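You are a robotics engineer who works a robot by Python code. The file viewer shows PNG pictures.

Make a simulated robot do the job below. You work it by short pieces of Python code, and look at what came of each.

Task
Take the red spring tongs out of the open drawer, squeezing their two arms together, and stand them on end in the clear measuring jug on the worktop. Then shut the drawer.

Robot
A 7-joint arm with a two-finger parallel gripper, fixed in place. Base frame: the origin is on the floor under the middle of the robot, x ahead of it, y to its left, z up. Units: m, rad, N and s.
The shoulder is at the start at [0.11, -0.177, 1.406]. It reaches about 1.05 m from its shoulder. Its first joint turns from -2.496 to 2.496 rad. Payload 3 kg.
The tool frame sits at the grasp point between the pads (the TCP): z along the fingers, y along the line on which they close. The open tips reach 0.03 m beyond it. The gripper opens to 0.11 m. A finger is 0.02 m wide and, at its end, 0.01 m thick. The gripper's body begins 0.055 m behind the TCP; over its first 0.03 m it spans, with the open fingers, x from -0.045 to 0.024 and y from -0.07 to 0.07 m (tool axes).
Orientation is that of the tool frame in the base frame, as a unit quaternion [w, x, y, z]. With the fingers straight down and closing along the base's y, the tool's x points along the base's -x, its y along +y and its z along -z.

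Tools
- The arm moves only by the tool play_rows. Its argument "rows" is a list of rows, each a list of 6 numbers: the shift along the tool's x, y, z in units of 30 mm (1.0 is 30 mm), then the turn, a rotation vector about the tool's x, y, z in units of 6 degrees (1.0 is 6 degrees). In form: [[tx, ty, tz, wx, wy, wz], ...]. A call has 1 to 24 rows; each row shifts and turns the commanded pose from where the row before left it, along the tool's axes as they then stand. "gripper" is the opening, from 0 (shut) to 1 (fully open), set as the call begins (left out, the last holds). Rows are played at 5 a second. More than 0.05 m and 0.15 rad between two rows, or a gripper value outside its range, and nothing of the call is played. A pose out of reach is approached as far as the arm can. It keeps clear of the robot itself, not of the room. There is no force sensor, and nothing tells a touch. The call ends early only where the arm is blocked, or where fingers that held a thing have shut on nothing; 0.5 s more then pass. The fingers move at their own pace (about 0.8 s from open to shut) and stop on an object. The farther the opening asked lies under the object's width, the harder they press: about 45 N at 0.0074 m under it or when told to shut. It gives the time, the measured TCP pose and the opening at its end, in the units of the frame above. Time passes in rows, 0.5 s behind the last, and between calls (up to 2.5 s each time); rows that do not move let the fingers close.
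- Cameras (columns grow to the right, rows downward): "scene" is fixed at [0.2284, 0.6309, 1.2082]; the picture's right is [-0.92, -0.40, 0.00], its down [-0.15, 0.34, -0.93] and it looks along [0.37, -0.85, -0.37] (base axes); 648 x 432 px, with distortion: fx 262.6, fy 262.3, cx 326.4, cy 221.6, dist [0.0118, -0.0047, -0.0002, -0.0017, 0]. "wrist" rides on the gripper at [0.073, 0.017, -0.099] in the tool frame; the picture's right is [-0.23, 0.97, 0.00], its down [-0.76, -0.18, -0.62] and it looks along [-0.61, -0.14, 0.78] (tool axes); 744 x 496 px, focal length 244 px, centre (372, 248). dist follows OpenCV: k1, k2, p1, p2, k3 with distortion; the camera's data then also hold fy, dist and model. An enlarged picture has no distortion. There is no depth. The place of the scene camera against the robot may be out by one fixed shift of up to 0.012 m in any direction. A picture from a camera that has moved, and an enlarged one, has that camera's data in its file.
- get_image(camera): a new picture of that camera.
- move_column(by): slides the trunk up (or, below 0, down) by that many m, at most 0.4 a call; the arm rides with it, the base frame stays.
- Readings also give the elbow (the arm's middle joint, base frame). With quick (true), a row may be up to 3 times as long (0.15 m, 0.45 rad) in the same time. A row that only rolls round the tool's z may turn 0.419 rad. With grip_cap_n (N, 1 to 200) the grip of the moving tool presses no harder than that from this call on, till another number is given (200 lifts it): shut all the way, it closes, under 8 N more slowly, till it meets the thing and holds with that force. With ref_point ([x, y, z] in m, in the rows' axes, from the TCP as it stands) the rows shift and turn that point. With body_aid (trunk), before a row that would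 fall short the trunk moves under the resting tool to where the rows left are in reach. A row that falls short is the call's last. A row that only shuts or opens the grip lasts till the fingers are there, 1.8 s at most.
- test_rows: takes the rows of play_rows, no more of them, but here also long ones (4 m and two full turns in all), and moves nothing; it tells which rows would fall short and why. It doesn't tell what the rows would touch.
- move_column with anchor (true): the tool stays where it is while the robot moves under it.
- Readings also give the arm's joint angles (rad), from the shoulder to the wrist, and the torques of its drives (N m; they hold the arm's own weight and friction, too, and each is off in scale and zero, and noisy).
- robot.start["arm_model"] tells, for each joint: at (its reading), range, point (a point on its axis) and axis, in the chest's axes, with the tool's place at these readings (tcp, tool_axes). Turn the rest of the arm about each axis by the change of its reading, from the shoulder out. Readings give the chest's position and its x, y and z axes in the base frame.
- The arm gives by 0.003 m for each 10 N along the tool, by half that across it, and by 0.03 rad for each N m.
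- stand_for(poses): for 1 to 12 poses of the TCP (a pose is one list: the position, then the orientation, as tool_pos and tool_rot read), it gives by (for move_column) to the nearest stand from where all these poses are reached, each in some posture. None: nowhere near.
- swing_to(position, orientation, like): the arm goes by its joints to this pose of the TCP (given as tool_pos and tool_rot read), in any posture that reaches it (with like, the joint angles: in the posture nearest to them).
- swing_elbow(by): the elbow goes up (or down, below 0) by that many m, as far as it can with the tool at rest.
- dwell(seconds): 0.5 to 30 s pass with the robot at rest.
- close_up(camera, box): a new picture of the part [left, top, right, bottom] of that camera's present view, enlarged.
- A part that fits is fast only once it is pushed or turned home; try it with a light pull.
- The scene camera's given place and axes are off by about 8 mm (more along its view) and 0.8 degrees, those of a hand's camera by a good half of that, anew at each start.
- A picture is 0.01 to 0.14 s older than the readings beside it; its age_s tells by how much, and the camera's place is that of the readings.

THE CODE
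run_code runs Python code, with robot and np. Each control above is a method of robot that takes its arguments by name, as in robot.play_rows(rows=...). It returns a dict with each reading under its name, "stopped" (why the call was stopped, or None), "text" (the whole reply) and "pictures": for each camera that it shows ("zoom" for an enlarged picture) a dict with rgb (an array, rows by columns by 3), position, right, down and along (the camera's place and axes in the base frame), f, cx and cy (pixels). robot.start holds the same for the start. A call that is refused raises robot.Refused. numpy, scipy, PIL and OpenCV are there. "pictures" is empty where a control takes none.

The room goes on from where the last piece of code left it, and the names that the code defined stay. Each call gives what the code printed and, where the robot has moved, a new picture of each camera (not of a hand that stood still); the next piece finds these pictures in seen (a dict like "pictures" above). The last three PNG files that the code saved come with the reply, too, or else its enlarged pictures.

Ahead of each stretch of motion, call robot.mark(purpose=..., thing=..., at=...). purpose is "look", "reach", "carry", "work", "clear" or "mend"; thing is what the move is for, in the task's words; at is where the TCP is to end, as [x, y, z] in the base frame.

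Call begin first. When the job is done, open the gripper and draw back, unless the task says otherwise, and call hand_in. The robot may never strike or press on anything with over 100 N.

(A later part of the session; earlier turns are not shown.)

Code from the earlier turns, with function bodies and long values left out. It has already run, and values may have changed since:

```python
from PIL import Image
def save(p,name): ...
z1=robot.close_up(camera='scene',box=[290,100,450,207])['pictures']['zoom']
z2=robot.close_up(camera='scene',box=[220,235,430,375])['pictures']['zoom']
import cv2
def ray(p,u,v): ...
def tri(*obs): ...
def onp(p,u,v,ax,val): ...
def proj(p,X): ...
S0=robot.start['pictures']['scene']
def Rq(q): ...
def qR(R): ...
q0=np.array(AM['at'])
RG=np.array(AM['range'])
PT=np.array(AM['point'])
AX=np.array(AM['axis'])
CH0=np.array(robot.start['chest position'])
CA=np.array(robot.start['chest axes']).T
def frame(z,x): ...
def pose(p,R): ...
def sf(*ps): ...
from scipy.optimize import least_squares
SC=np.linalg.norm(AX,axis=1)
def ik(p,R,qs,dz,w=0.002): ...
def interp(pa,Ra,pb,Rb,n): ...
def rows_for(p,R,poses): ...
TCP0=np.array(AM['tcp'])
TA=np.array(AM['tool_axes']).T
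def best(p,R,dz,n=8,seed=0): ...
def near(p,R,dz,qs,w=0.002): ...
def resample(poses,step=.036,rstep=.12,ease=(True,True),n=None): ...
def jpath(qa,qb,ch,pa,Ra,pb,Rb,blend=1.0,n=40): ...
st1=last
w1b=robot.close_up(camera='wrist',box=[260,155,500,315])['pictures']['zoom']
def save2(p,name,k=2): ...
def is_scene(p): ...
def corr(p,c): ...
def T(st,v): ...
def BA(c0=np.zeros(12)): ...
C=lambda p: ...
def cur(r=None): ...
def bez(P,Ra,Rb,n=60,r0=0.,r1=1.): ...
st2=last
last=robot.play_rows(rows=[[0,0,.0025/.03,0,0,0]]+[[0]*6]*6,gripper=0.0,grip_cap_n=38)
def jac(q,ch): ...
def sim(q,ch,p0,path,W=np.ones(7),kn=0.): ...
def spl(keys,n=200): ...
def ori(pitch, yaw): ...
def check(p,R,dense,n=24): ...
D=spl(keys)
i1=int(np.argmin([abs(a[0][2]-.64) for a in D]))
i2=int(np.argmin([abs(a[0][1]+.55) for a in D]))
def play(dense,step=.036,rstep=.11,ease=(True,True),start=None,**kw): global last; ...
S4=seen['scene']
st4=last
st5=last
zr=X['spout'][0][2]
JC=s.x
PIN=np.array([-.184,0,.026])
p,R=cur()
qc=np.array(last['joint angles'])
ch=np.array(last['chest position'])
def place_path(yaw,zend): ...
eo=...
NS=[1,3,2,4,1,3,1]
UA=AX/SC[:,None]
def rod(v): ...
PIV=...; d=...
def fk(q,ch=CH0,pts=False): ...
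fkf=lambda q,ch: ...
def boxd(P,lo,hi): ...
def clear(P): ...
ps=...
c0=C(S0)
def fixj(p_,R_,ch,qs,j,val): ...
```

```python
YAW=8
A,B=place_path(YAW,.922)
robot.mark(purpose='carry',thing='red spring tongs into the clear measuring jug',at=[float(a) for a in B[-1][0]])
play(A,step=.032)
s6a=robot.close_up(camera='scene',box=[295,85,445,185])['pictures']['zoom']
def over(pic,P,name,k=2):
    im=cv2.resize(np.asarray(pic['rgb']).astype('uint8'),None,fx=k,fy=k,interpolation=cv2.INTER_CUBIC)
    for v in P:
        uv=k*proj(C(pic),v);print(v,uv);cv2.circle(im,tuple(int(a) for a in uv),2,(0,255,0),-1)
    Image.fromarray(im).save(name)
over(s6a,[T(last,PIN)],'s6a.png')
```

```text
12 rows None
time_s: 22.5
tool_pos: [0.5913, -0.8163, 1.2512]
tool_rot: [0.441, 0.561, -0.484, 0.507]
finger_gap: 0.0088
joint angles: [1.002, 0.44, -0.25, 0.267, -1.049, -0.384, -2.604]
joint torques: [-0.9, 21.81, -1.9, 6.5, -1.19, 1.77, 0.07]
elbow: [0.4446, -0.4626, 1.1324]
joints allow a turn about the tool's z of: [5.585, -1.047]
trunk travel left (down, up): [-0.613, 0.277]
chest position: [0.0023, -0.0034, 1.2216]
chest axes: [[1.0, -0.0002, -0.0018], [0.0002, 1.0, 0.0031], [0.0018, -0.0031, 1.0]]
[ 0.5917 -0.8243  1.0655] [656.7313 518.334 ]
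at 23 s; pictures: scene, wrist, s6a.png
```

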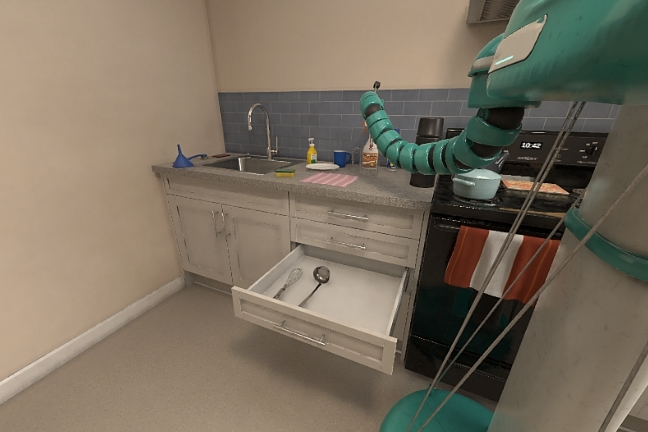

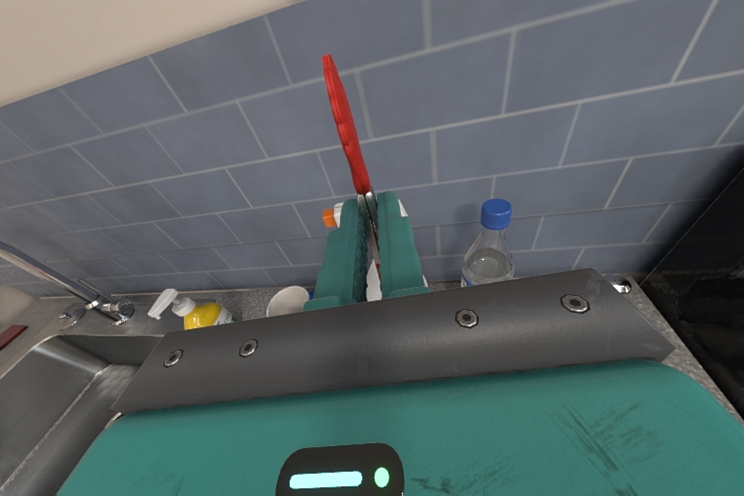

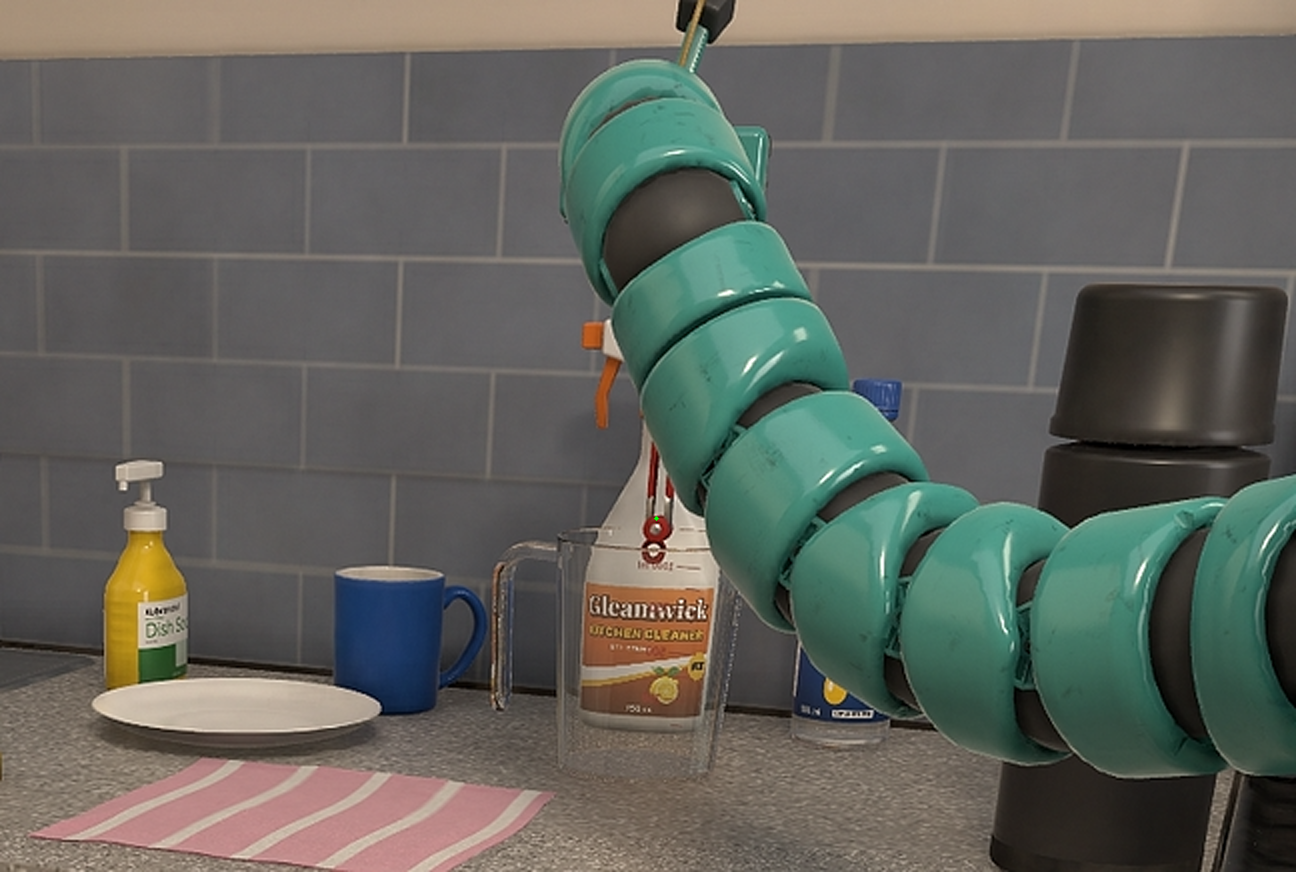

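```python
st6=last;W6=seen['wrist']
s6b=robot.close_up(camera='scene',box=[344,128,398,164])['pictures']['zoom']
over(s6b,[T(last,PIN),T(last,PIN-[.01,0,0]),T(last,PIN-[.02,0,0]),T(last,PIN-[.03,0,0])],'s6b.png')
Image.fromarray(cv2.resize(np.asarray(S4['rgb'])[275:320,295:355].astype('uint8'),None,fx=14,fy=14,interpolation=cv2.INTER_CUBIC)).save('s4crop.png')
Image.fromarray(cv2.resize(np.asarray(w1b['rgb'])[330:450,400:540].astype('uint8'),None,fx=6,fy=6,interpolation=cv2.INTER_CUBIC)).save('w1crop.png')
```

```text
[ 0.5917 -0.8243  1.0655] [648.0944 403.0968]
[ 0.5915 -0.8233  1.0556] [644.1784 449.0297]
[ 0.5913 -0.8224  1.0456] [640.2784 494.7751]
[ 0.5912 -0.8214  1.0357] [636.3943 540.334 ]
at 23 s; pictures: s6b.png, s4crop.png, w1crop.png
```

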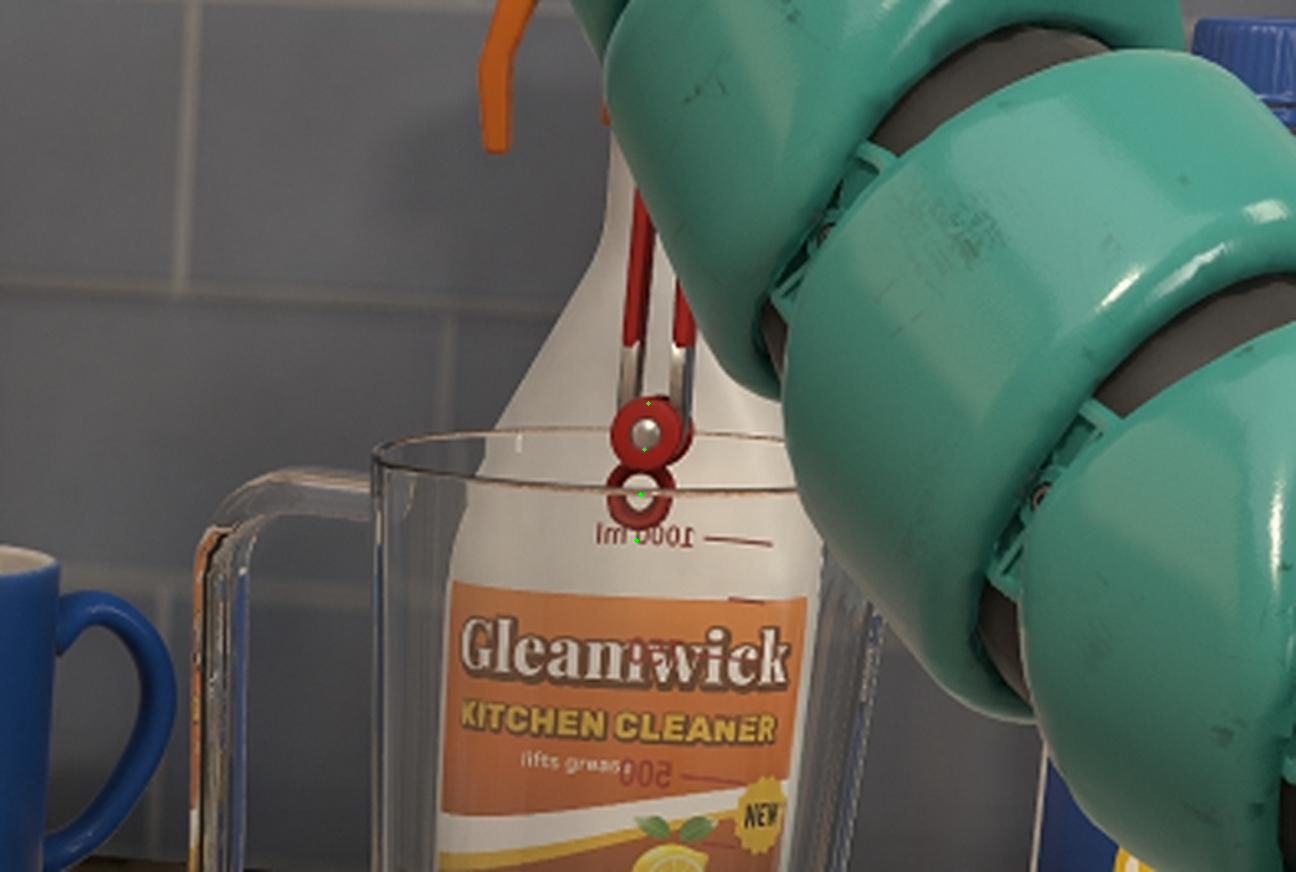

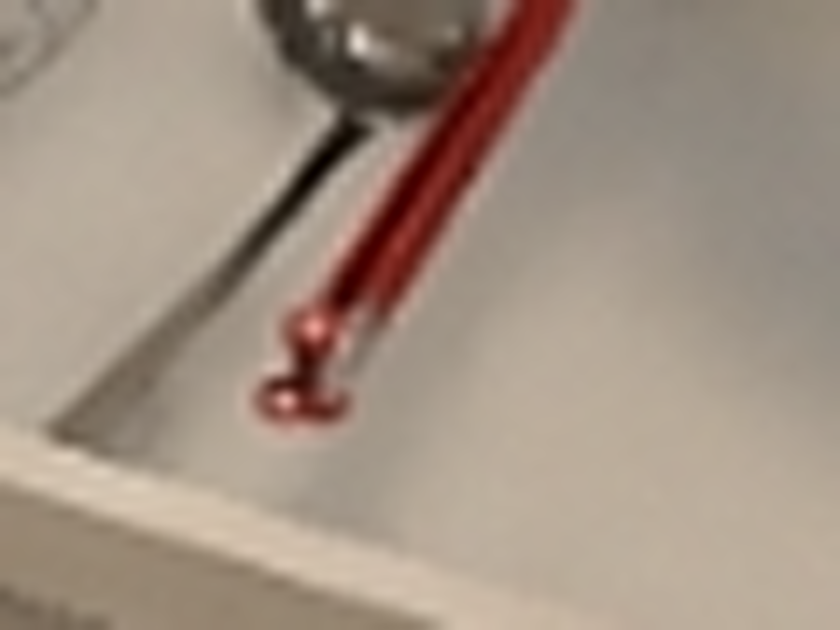

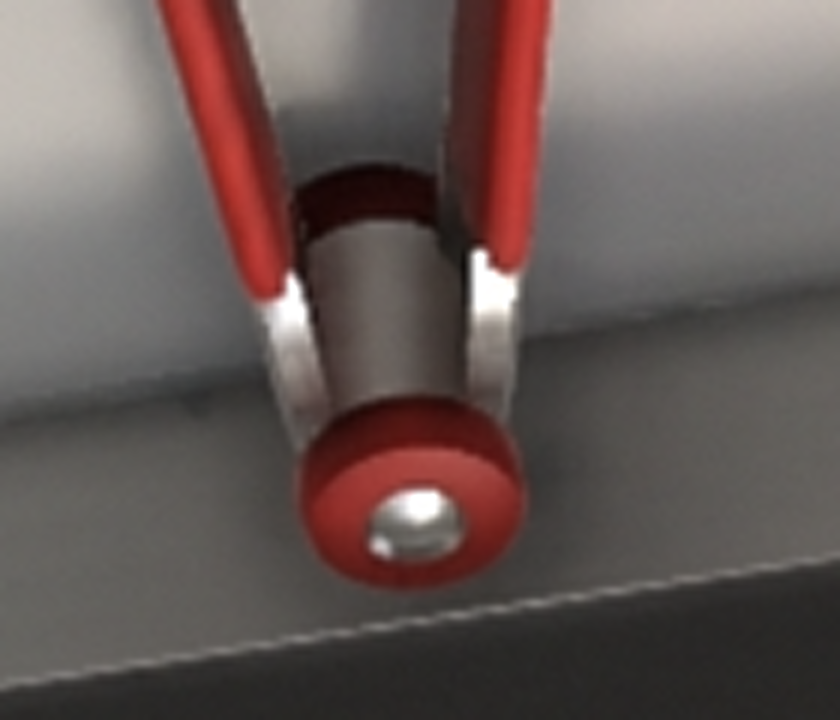

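```python
END=np.array([-.2115,0,.025])
p,R=cur();dv=np.array([np.sin(np.radians(YAW)),-np.cos(np.radians(YAW)),0]);J=np.array([JC[0],JC[1],0]);Re=ori(76,YAW)
B=[(h-Rr@END,Rr) for h,Rr in bez([p+R@END,J+dv*.003+[0,0,.9145]],R,Re)]
print(B[-1][0])
robot.mark(purpose='carry',thing='red spring tongs into the clear measuring jug',at=[float(a) for a in B[-1][0]])
play(B,step=.018)
print(T(last,END))
s7b=robot.close_up(camera='scene',box=[330,128,411,182])['pictures']['zoom']
over(s7b,[T(last,END),J+[0,0,.913]],'s7b.png')
```

```text
[ 0.5963 -0.8516  1.1258]
10 rows None
time_s: 25.0
tool_pos: [0.5976, -0.8515, 1.1276]
tool_rot: [0.402, 0.595, -0.518, 0.465]
finger_gap: 0.0088
joint angles: [1.0, 0.414, -0.202, 0.225, -0.97, -0.363, -2.464]
joint torques: [-0.04, 23.08, -1.67, 7.47, -1.2, 1.6, 0.19]
elbow: [0.433, -0.4807, 1.0849]
joints allow a turn about the tool's z of: [5.411, -1.396]
trunk travel left (down, up): [-0.613, 0.277]
chest position: [0.0023, -0.0035, 1.2216]
chest axes: [[1.0, 0.0, -0.0018], [0.0, 1.0, 0.0032], [0.0018, -0.0032, 1.0]]
[ 0.5944 -0.8242  0.9164]
[ 0.5944 -0.8242  0.9164] [613.7163 707.3498]
[ 0.5921 -0.822   0.913 ] [617.7932 718.7589]
at 25 s; pictures: scene, wrist, s7b.png
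```

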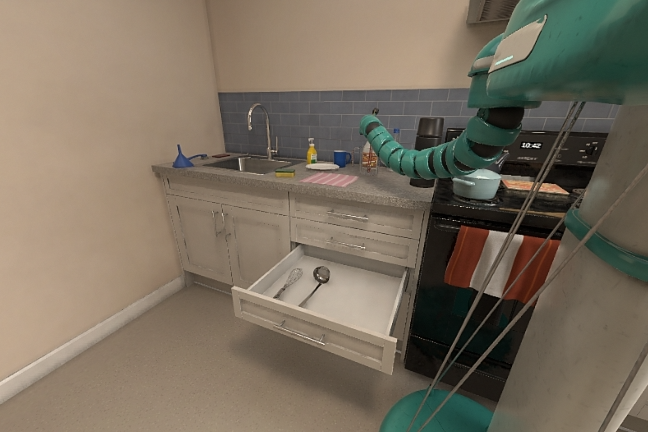

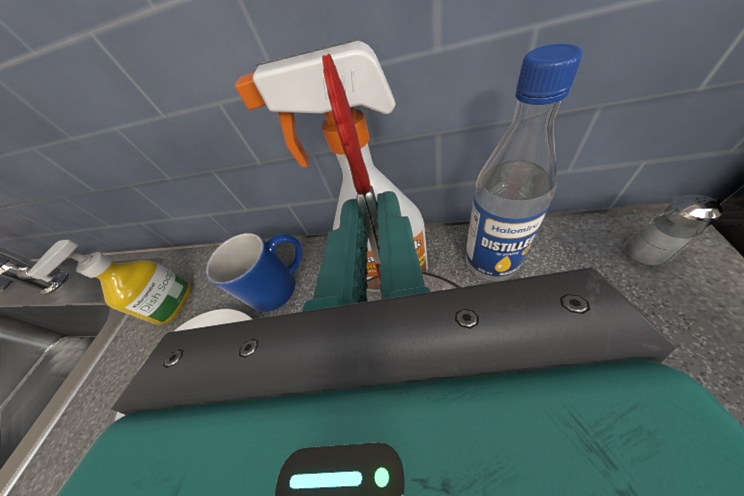

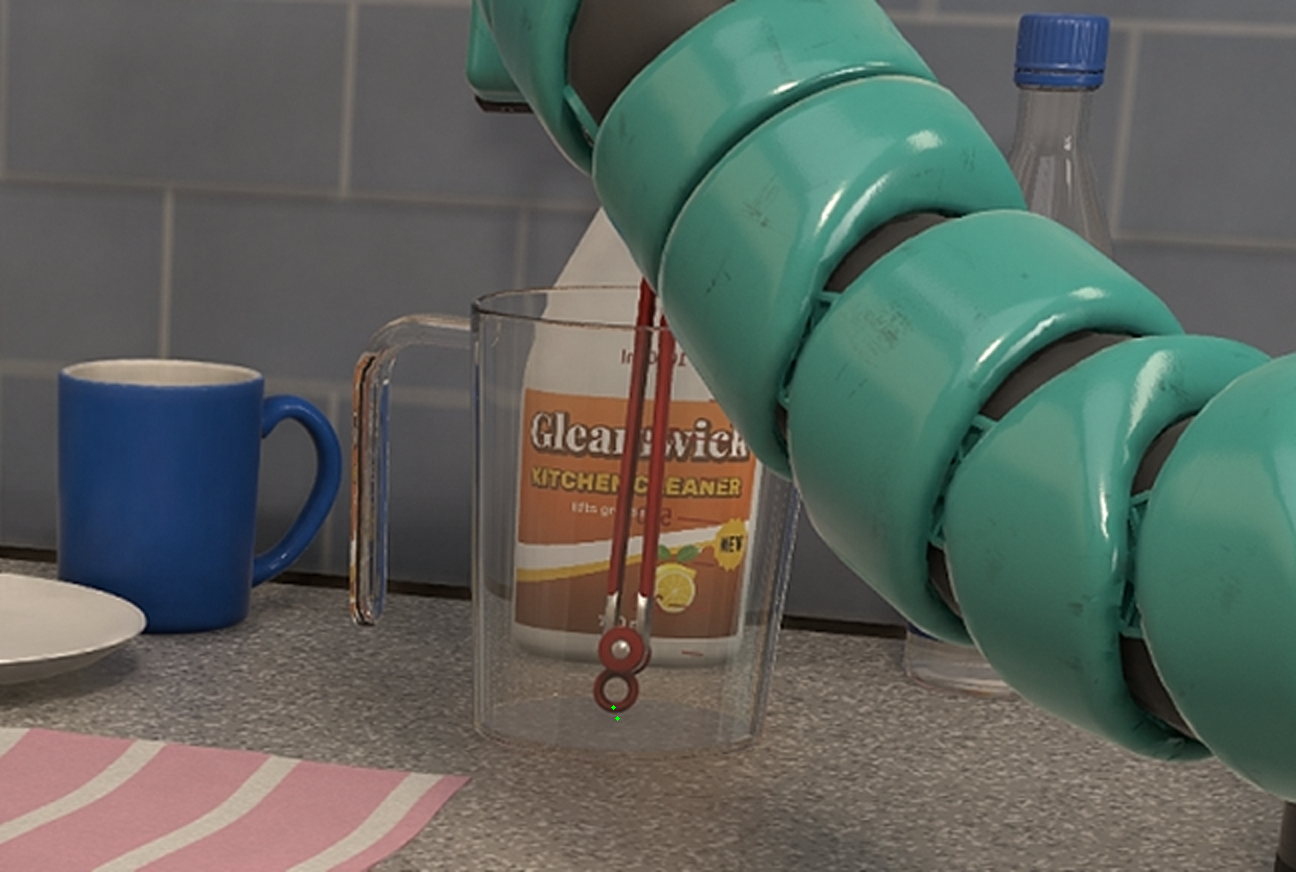

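```python
st7=last;W7=seen['wrist']
p,R=cur()
for a in(0,30,60):
    print(proj(C(W7),[JC[0]-JC[2]*np.sin(np.radians(a)),JC[1]-JC[2]*np.cos(np.radians(a)),zr]))
print([np.linalg.norm(onp(C(W7),*uv,2,zr)[:2]-JC[:2]) for uv in[(425,273),(458,286),(372,278)]])
last=robot.play_rows(rows=rows_for(p,R,interp(p,R,p+[0,0,-.004],R,2)));print(last['text'])
s8b=robot.close_up(camera='scene',box=[330,128,411,182])['pictures']['zoom']
over(s8b,[T(last,END),J+[0,0,.913]],'s8b.png')
```

```text
[404.4587 267.9023]
[445.0013 275.1322]
[482.313  302.3415]
[np.float64(0.05593825641267606), np.float64(0.05637365060481291), np.float64(0.057311908568727844)]
time_s: 25.7
tool_pos: [0.598, -0.8496, 1.1231]
tool_rot: [0.402, 0.595, -0.518, 0.464]
finger_gap: 0.0088
joint angles: [0.997, 0.412, -0.201, 0.225, -0.974, -0.361, -2.459]
joint torques: [-0.29, 23.16, -2.26, 8.2, -1.3, 1.61, 0.05]
elbow: [0.4331, -0.4797, 1.0794]
joints allow a turn about the tool's z of: [5.411, -1.396]
trunk travel left (down, up): [-0.613, 0.277]
chest position: [0.0023, -0.0035, 1.2215]
chest axes: [[1.0, 0.0, -0.0018], [0.0, 1.0, 0.0032], [0.0018, -0.0032, 1.0]]
[ 0.5946 -0.8221  0.9119] [610.6523 720.9994]
[ 0.5921 -0.822   0.913 ] [617.7932 718.7589]
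at 26 s; pictures: scene, wrist, s8b.png
```

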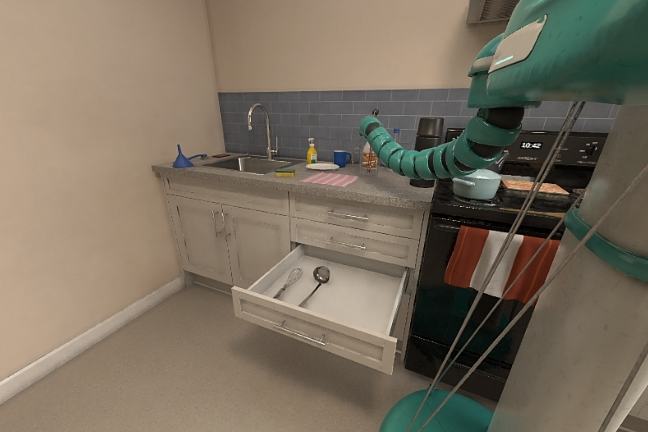

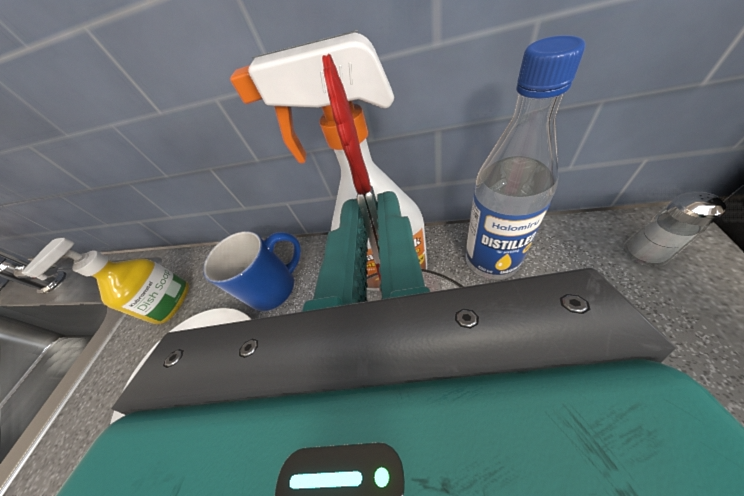

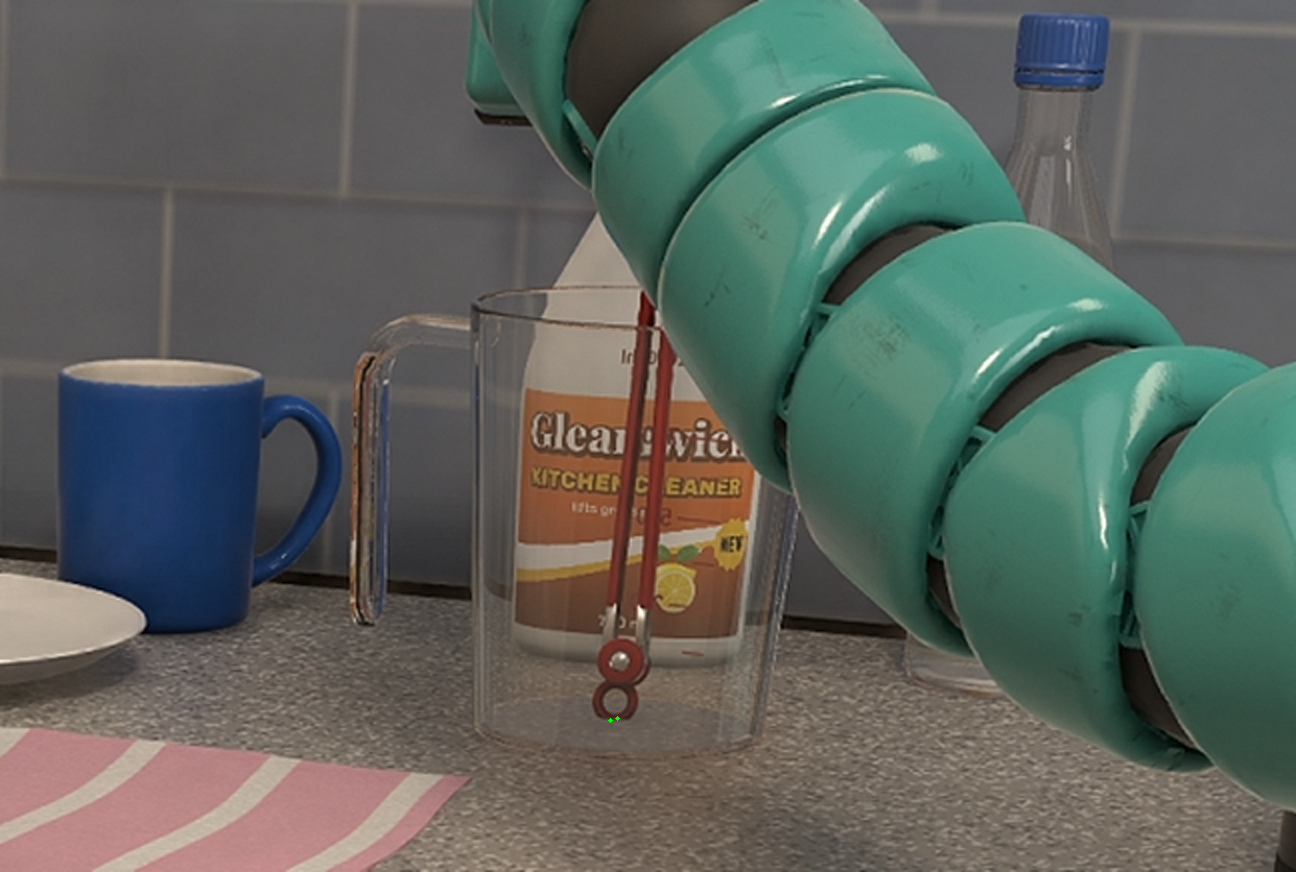

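```python
st8=last
p,R=cur()
last=robot.play_rows(rows=rows_for(p,R,interp(p,R,p+[0,0,-.008],R,3)));print(last['text'])
s9b=robot.close_up(camera='scene',box=[330,128,411,182])['pictures']['zoom']
over(s9b,[T(last,END),J+[0,0,.913]],'s9b.png')
```

```text
time_s: 26.7
tool_pos: [0.5964, -0.8514, 1.1137]
tool_rot: [0.402, 0.595, -0.518, 0.466]
finger_gap: 0.0088
joint angles: [0.995, 0.407, -0.197, 0.229, -0.976, -0.358, -2.456]
joint torques: [-0.24, 22.6, -0.89, 7.41, -1.36, 1.37, 0.12]
elbow: [0.4315, -0.4821, 1.0746]
joints allow a turn about the tool's z of: [5.411, -1.396]
trunk travel left (down, up): [-0.613, 0.277]
chest position: [0.0023, -0.0035, 1.2216]
chest axes: [[1.0, 0.0, -0.0018], [0.0, 1.0, 0.0032], [0.0018, -0.0032, 1.0]]
[ 0.5935 -0.8243  0.9025] [613.4097 746.7116]
[ 0.5921 -0.822   0.913 ] [617.7932 718.7589]
at 27 s; pictures: scene, wrist, s9b.png
```

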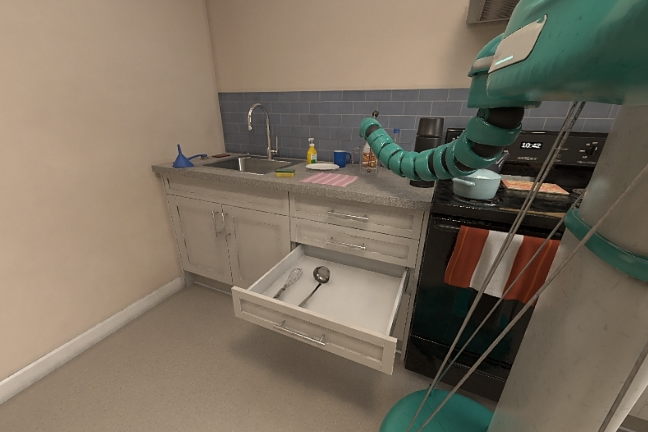

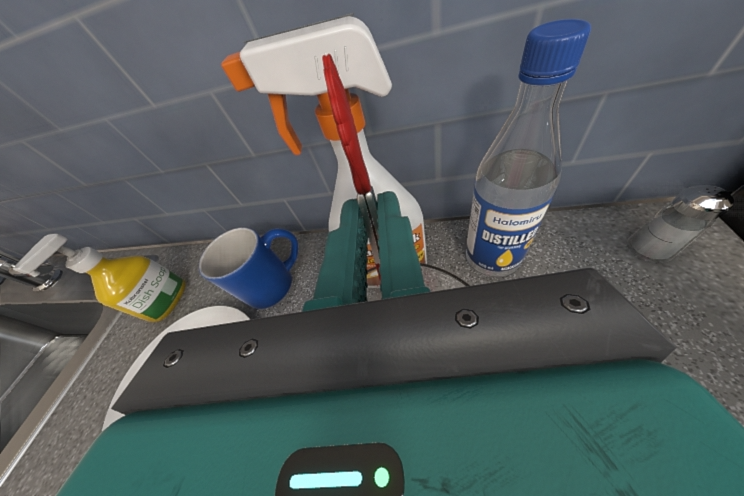

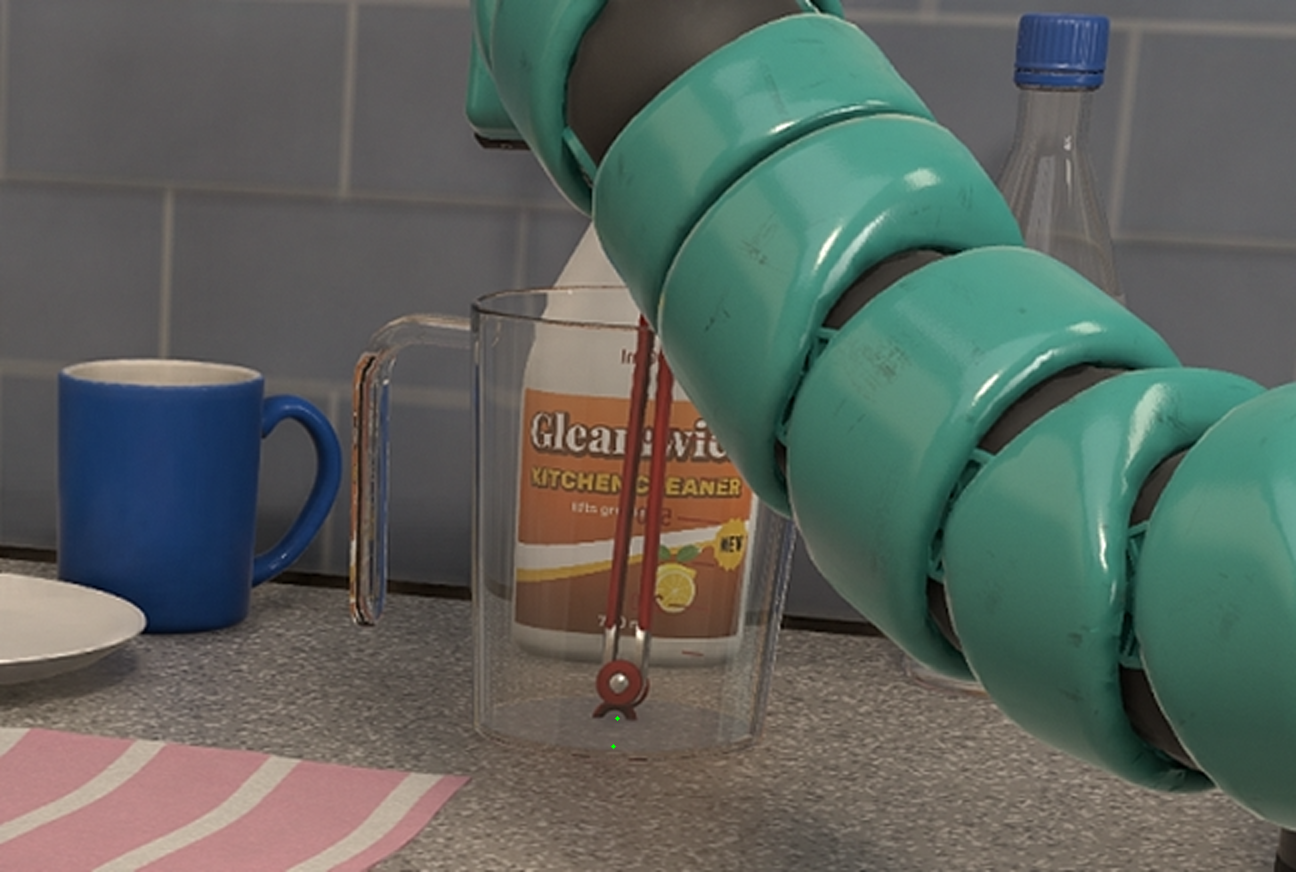

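```python
st9=last
p,R=cur()
robot.mark(purpose='clear',thing='red spring tongs',at=[float(a) for a in p])
last=robot.play_rows(rows=[[0]*6],gripper=0.9);print(last['text'])
s10=robot.close_up(camera='scene',box=[330,128,411,182])['pictures']['zoom'];save2(s10,'s10.png')
```

```text
time_s: 28.1
tool_pos: [0.5977, -0.8519, 1.114]
tool_rot: [0.403, 0.595, -0.518, 0.463]
finger_gap: 0.0989
joint angles: [0.991, 0.408, -0.195, 0.225, -0.977, -0.358, -2.452]
joint torques: [-0.38, 18.94, -1.81, 5.28, -1.12, 0.74, 0.14]
elbow: [0.4352, -0.4794, 1.0765]
joints allow a turn about the tool's z of: [5.411, -1.396]
trunk travel left (down, up): [-0.613, 0.277]
chest position: [0.0022, -0.0034, 1.2216]
chest axes: [[1.0, 0.0, -0.0017], [0.0, 1.0, 0.0031], [0.0017, -0.0031, 1.0]]
at 28 s; pictures: scene, wrist, s10.png
```

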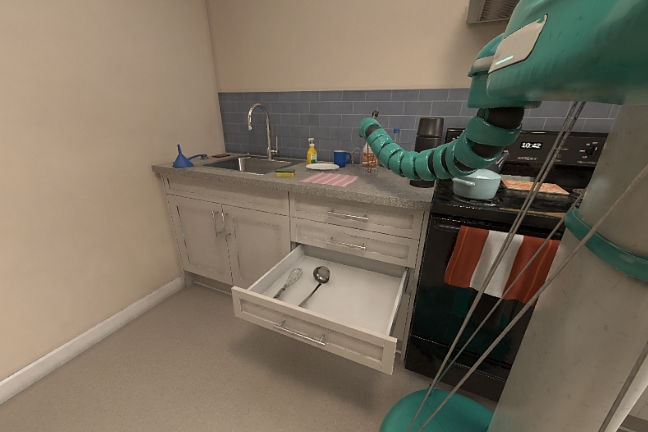

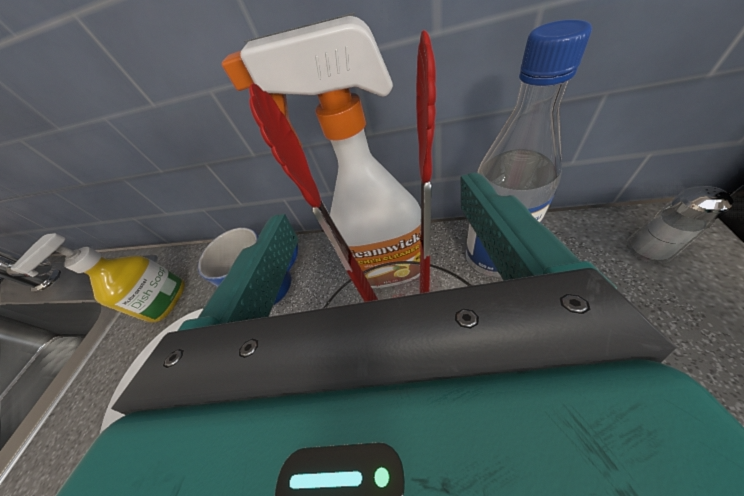

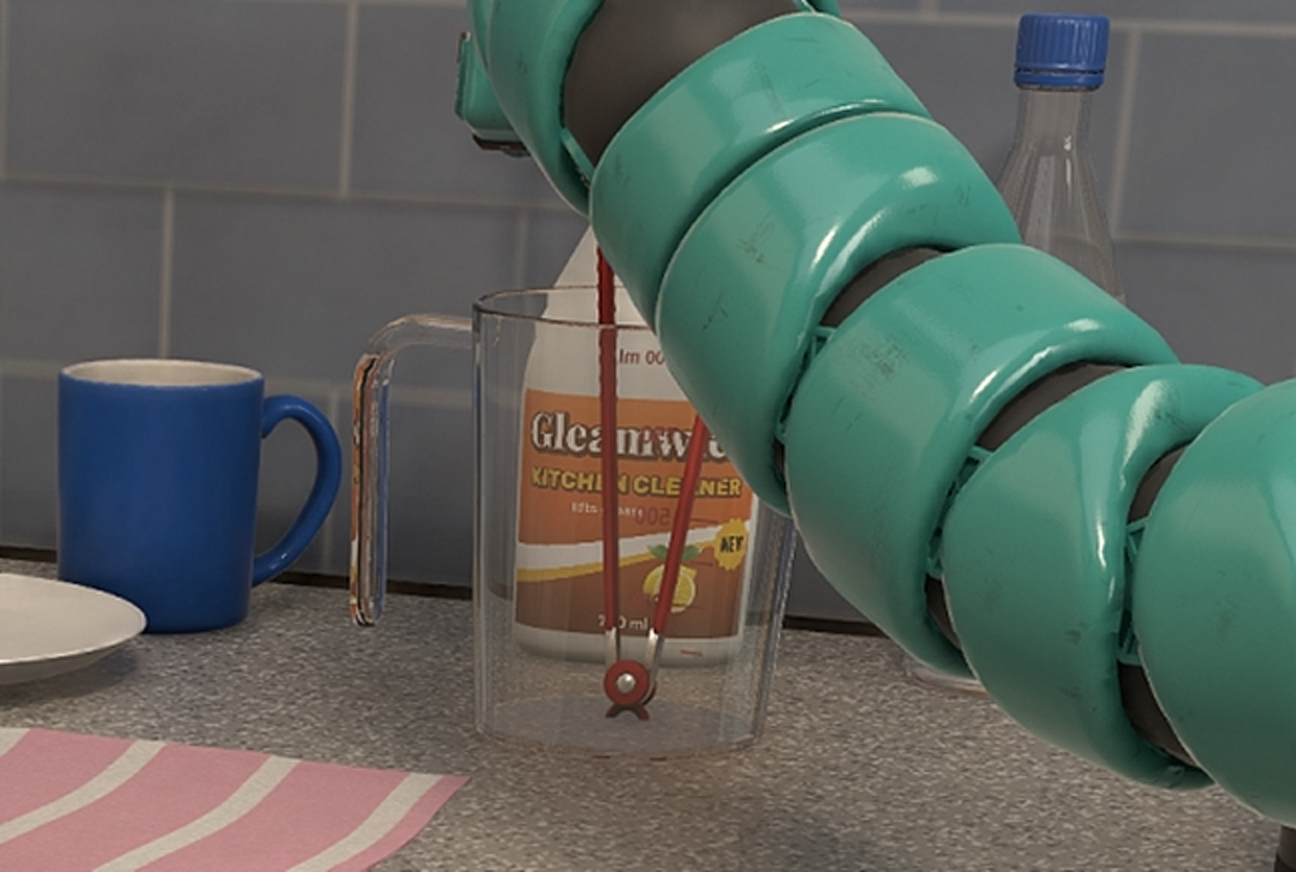

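```python
sd=robot.close_up(camera='scene',box=[255,295,363,367])['pictures']['zoom'];save2(sd,'sd.png')
print(onp(C(z2),166,283,2,.506),onp(C(z2),322,340,2,.506),onp(C(z2),324,17,2,.650),onp(C(z2),448,44,2,.650))
HX=.577
for pitch,yaw in((55,10),(65,10),(65,25),(75,25)):
    Rs=ori(pitch,yaw)
    for dz in(-.25,-.32,-.39):
        o=[]
        for y in(.07,-.42):
            pp=np.array([HX,y,.506])-Rs[:,2]*.03
            x,e,m=near(pp,Rs,dz,np.array([0,.2,-.2,.2,-1.3,-.45,-1.6]),w=.0005);o.append((x.round(2).tolist(),e,m))
        print(pitch,yaw,dz,o)
```

```text
[0.6776 0.0267 0.506 ] [0.4783 0.0252 0.506 ] [ 0.6791 -0.425   0.65  ] [ 0.477  -0.4229  0.65  ]
55 10 -0.25 [([-0.82, 0.37, -0.04, 0.02, -0.72, -0.6, -0.8], 0.0279, 0.89), ([0.34, 0.07, -0.28, 0.35, -1.44, -0.42, -1.87], 0.0, 0.62)]
55 10 -0.32 [([-0.83, 0.41, -0.04, 0.01, -0.73, -0.64, -0.86], 0.0023, 0.94), ([0.29, 0.08, -0.32, 0.41, -1.48, -0.45, -2.09], 0.0, 0.7)]
55 10 -0.39 [([-0.21, 0.25, -0.49, 0.19, -1.57, -0.68, -1.25], 0.0644, 1.0), ([0.23, 0.09, -0.36, 0.45, -1.54, -0.47, -2.29], 0.0, 0.76)]
65 10 -0.25 [([-0.86, 0.36, -0.04, 0.01, -0.82, -0.62, -0.78], 0.0547, 0.92), ([0.26, 0.08, -0.22, 0.31, -1.57, -0.43, -1.63], 0.0, 0.63)]
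65 10 -0.32 [([-0.86, 0.39, -0.05, 0.01, -0.84, -0.66, -0.85], 0.0274, 0.97), ([0.24, 0.07, -0.28, 0.37, -1.61, -0.43, -1.88], 0.0, 0.64)]
65 10 -0.39 [([-0.91, 0.44, -0.02, -0.02, -0.84, -0.68, -0.88], 0.005, 1.0), ([0.2, 0.08, -0.32, 0.43, -1.65, -0.45, -2.1], 0.0, 0.7)]
65 25 -0.25 [([-0.91, 0.35, -0.05, 0.01, -0.95, -0.59, -0.86], 0.0198, 0.86), ([0.18, 0.02, -0.15, 0.38, -1.34, -0.35, -1.88], 0.0, 0.63)]
65 25 -0.32 [([-1.19, 0.42, 0.13, -0.07, -0.87, -0.56, -0.86], 0.0, 0.82), ([0.17, 0.01, -0.21, 0.45, -1.32, -0.36, -2.16], 0.0, 0.72)]
65 25 -0.39 [([-0.49, 0.25, -0.35, 0.19, -1.59, -0.68, -1.38], 0.0201, 1.0), ([0.12, 0.03, -0.25, 0.51, -1.32, -0.39, -2.41], 0.0, 0.8)]
75 25 -0.25 [([-0.94, 0.33, -0.05, 0.0, -1.05, -0.61, -0.83], 0.0452, 0.89), ([0.1, 0.03, -0.1, 0.34, -1.55, -0.35, -1.55], 0.0, 0.54)]
75 25 -0.32 [([-0.94, 0.36, -0.05, 0.0, -1.07, -0.64, -0.9], 0.0138, 0.95), ([0.12, 0.01, -0.16, 0.41, -1.52, -0.35, -1.86], 0.0, 0.62)]
75 25 -0.39 [([-1.3, 0.44, 0.18, -0.07, -0.99, -0.6, -0.91], 0.0, 0.88), ([0.12, 0.01, -0.23, 0.47, -1.51, -0.35, -2.14], 0.0, 0.71)]
at 28 s; pictures: sd.png
```

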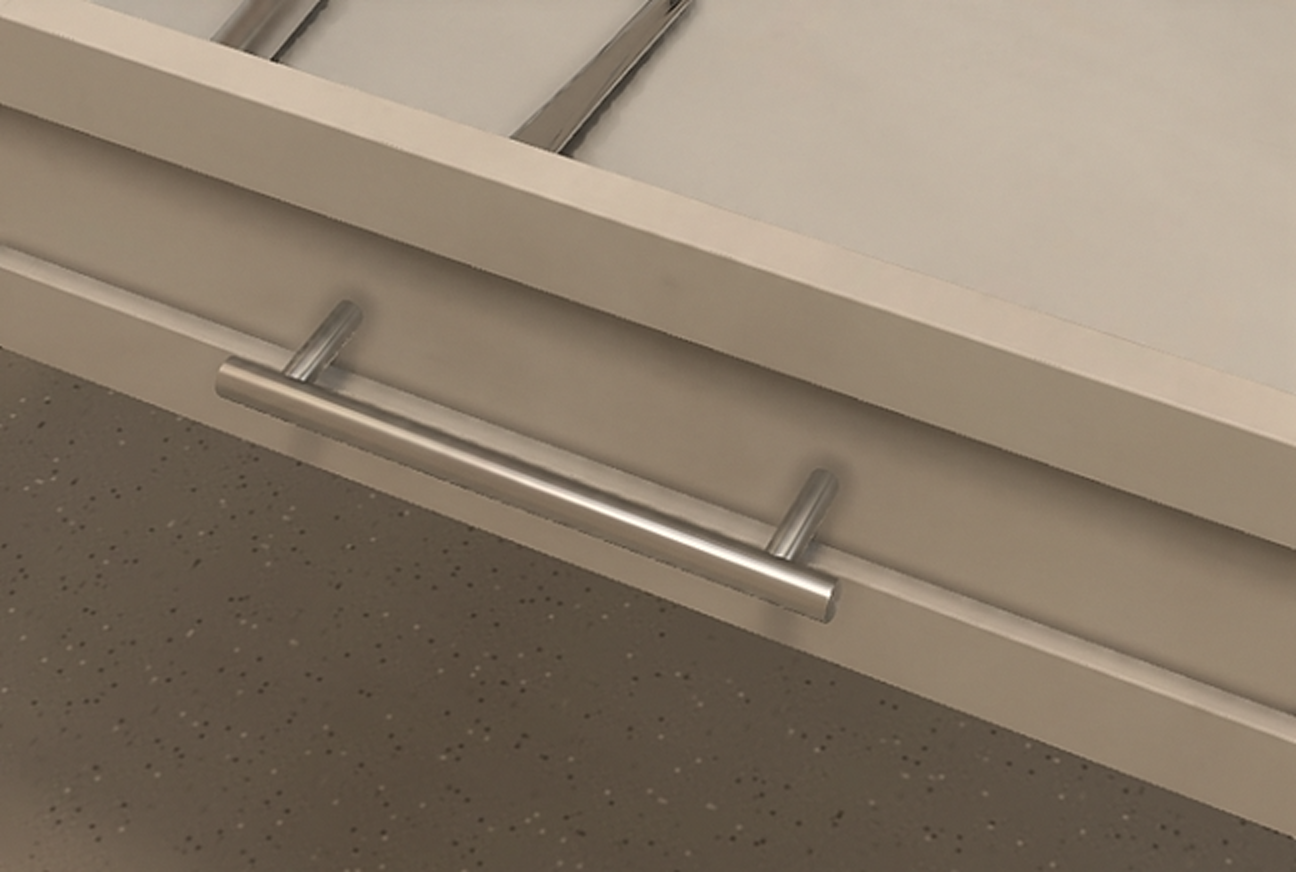

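```python
p,R=cur();qc=np.array(last['joint angles']);ch=np.array(last['chest position'])
EDGE=np.array([0,.009,.029])
def clear(P): return min([(round(boxd(P,[.25,-1.1,.87],[2,-.43,.91])-.055,3),'top'),(round(boxd(P,[-.5,-1.1,0],[.24,-.36,.92])-.06,3),'stove'),(round(boxd(P,[-.02,-.7,.9],[.17,-.43,1.01])-.06,3),'pot'),(round(boxd(P,[.3,-.65,.9],[.3,-.65,1.25])-.11,3),'thermos'),(round(boxd(P,[.25,-1.1,0],[2,-.42,.87])-.055,3),'cab')])
def back_path(pitch,yaw,dcol,hx=.565):
    Rs=ori(pitch,yaw);pre=np.array([hx,.062,.508+dcol])-Rs@EDGE
    keys=[(p,R),(p-R[:,2]*.08,R),([.60,-.55,1.15],ori(76,14)),([.64,-.27,1.05],ori((76+pitch)/2,(14+yaw)/2)),([.61,-.04,.85],ori(pitch,yaw)),(pre,Rs)]
    return spl(keys),pre,Rs
for pitch,yaw,dcol in((65,40,.18),(65,40,.22),(60,35,.2),(60,45,.18),(70,45,.2)):
    Dd,pre,Rs=back_path(pitch,yaw,dcol)
    push=interp(pre,Rs,pre+[0,-.49,0],Rs,20)
    print(pitch,yaw,dcol,check(p,R,Dd+push))
Dd,pre,Rs=back_path(65,40,.2)
ps=resample(Dd,step=.07,rstep=.25,ease=(False,False))
for (pt,Rt),(qq,e) in zip(ps,sim(qc,ch,p,ps,SC)):
    P=fk(qq,ch,True)[2];print(pt.round(2),qq.round(2),round(e,3),P[9].round(2),clear(P))
ps=interp(pre-[0,0,.2],Rs,pre+[0,-.49,-.2],Rs,7)
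for (pt,Rt),(qq,e) in zip(ps,sim(qq,ch-[0,0,.2],pre-[0,0,.2],ps,SC)):
    P=fk(qq,ch-[0,0,.2],True)[2];print(pt.round(2),qq.round(2),round(e,3),P[9].round(2),clear(P))
```

```text
65 40 0.18 every row is in reach
65 40 0.22 every row is in reach
60 35 0.2 every row is in reach
60 45 0.18 every row is in reach
70 45 0.2 every row is in reach
[ 0.59 -0.79  1.13] [ 0.96  0.36 -0.27  0.32 -1.09 -0.41 -2.64] 0.0 [ 0.44 -0.43  1.06] (np.float64(0.054), 'stove')
[ 0.58 -0.72  1.14] [ 0.85  0.32 -0.32  0.39 -1.22 -0.43 -2.79] 0.0 [ 0.46 -0.36  1.05] (np.float64(0.059), 'stove')
[ 0.59 -0.65  1.15] [ 0.7   0.3  -0.35  0.44 -1.35 -0.44 -2.89] 0.0 [ 0.47 -0.3   1.05] (np.float64(0.082), 'stove')
[ 0.6  -0.58  1.15] [ 0.54  0.28 -0.37  0.47 -1.47 -0.44 -2.95] 0.0 [ 0.47 -0.23  1.05] (np.float64(0.102), 'stove')
[ 0.61 -0.51  1.14] [ 0.36  0.27 -0.38  0.5  -1.58 -0.44 -2.95] 0.0 [ 0.47 -0.17  1.04] (np.float64(0.121), 'stove')
[ 0.62 -0.45  1.13] [ 0.2   0.25 -0.38  0.51 -1.68 -0.44 -2.91] 0.0 [ 0.45 -0.11  1.03] (np.float64(0.14), 'stove')
[ 0.63 -0.38  1.11] [ 0.05  0.24 -0.38  0.51 -1.76 -0.45 -2.84] 0.0 [ 0.43 -0.06  1.02] (np.float64(0.156), 'stove')
[ 0.64 -0.32  1.08] [-0.07  0.22 -0.38  0.5  -1.81 -0.46 -2.74] 0.0 [ 0.41 -0.02  1.  ] (np.float64(0.167), 'stove')
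[ 0.64 -0.26  1.04] [-0.18  0.2  -0.38  0.49 -1.84 -0.47 -2.63] 0.0 [0.38 0.01 0.98] (np.float64(0.171), 'stove')
[ 0.64 -0.2   1.  ] [-0.26  0.18 -0.38  0.48 -1.84 -0.48 -2.52] 0.0 [0.35 0.03 0.96] (np.float64(0.173), 'stove')
[ 0.64 -0.15  0.96] [-0.34  0.16 -0.38  0.46 -1.83 -0.48 -2.39] 0.0 [0.32 0.05 0.94] (np.float64(0.173), 'stove')
[ 0.63 -0.1   0.91] [-0.4   0.14 -0.38  0.44 -1.82 -0.49 -2.24] 0.0 [0.29 0.06 0.92] (np.float64(0.173), 'stove')
[ 0.61 -0.05  0.86] [-0.45  0.13 -0.37  0.4  -1.81 -0.51 -2.07] 0.0 [0.27 0.07 0.9 ] (np.float64(0.173), 'stove')
[ 0.6  -0.    0.81] [-0.5   0.13 -0.35  0.35 -1.78 -0.53 -1.86] 0.0 [0.25 0.08 0.88] (np.float64(0.176), 'stove')
[0.58 0.04 0.77] [-0.54  0.15 -0.33  0.29 -1.72 -0.57 -1.63] 0.0 [0.25 0.09 0.87] (np.float64(0.182), 'stove')
[0.56 0.09 0.72] [-0.6   0.2  -0.3   0.2  -1.58 -0.6  -1.36] 0.0 [0.26 0.11 0.87] (np.float64(0.194), 'stove')
[0.56 0.02 0.52] [-0.53  0.12 -0.32  0.29 -1.72 -0.55 -1.55] 0.0 [0.23 0.07 0.64] (np.float64(0.129), 'stove')
[ 0.56 -0.05  0.52] [-0.48  0.06 -0.32  0.36 -1.75 -0.49 -1.69] 0.0 [0.21 0.03 0.63] (np.float64(0.127), 'stove')
[ 0.56 -0.12  0.52] [-0.4   0.02 -0.31  0.41 -1.7  -0.44 -1.82] 0.0 [0.2  0.   0.62] (np.float64(0.123), 'stove')
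[ 0.56 -0.19  0.52] [-0.29 -0.02 -0.29  0.45 -1.6  -0.39 -1.96] 0.0 [ 0.2  -0.03  0.61] (np.float64(0.119), 'stove')
[ 0.56 -0.26  0.52] [-0.14 -0.04 -0.26  0.48 -1.43 -0.34 -2.12] 0.0 [ 0.2  -0.06  0.6 ] (np.float64(0.119), 'stove')
[ 0.56 -0.33  0.52] [ 0.06 -0.05 -0.22  0.49 -1.21 -0.3  -2.3 ] 0.0 [ 0.21 -0.1   0.6 ] (np.float64(0.122), 'stove')
[ 0.56 -0.4   0.52] [ 0.26 -0.05 -0.16  0.5  -0.94 -0.28 -2.49] 0.0 [ 0.22 -0.14  0.59] (np.float64(0.058), 'cab')
at 28 s; pictures: scene, wrist
```

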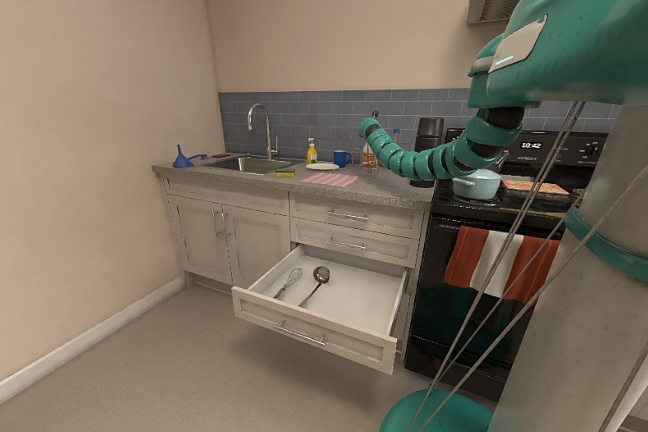

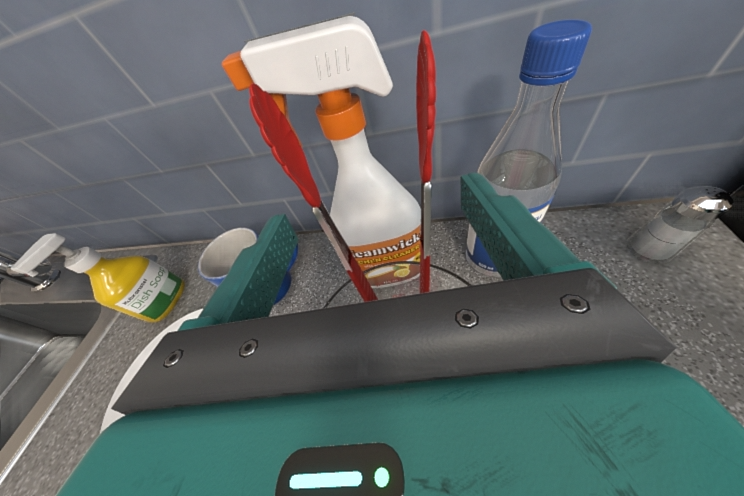

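```python
Dd,pre,Rs=back_path(65,40,.2,hx=.572)
print(check(p,R,Dd+interp(pre,Rs,pre+[0,-.49,0],Rs,20)))
k=int(np.argmin([abs(a[0][1]+.58) for a in Dd]))
robot.mark(purpose='clear',thing='red spring tongs',at=[float(a) for a in Dd[k][0]])
play(Dd[:k+1],step=.036)
W11=robot.get_image(camera='wrist')['pictures']['wrist'];save(W11,'w11.png')
assert last['stopped'] is None
robot.mark(purpose='reach',thing='drawer handle',at=[float(a) for a in pre-[0,0,.2]])
play(Dd[k:],step=.042,gripper=0.0)
s12=robot.close_up(camera='scene',box=[320,112,422,180])['pictures']['zoom'];save2(s12,'s12.png')
```

```text
every row is in reach
10 rows None
time_s: 30.6
tool_pos: [0.5929, -0.5787, 1.152]
tool_rot: [0.383, 0.616, -0.491, 0.483]
finger_gap: 0.0989
joint angles: [0.454, 0.283, -0.257, 0.483, -1.328, -0.473, -2.943]
joint torques: [-0.85, 14.79, -0.96, 3.82, -0.67, 1.08, 0.2]
elbow: [0.4734, -0.2457, 1.0353]
joints allow a turn about the tool's z of: [5.934, -0.175]
trunk travel left (down, up): [-0.613, 0.277]
chest position: [0.0016, -0.0023, 1.2205]
chest axes: [[1.0, -0.0001, -0.0017], [0.0001, 1.0, 0.0019], [0.0017, -0.0019, 1.0]]
22 rows None
time_s: 35.9
tool_pos: [0.5648, 0.088, 0.7181]
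tool_rot: [0.227, 0.765, -0.353, 0.488]
finger_gap: 0.0
joint angles: [-0.545, 0.202, -0.305, 0.185, -1.592, -0.592, -1.346]
joint torques: [-0.77, 13.53, -4.24, 4.88, -2.13, -0.24, 0.19]
elbow: [0.2675, 0.1057, 0.8679]
joints allow a turn about the tool's z of: [4.363, -2.443]
trunk travel left (down, up): [-0.613, 0.277]
chest position: [0.0019, -0.0004, 1.2206]
chest axes: [[1.0, 0.0, -0.0012], [0.0, 1.0, 0.0001], [0.0012, -0.0001, 1.0]]
at 36 s; pictures: scene, wrist, w11.png, s12.png
```

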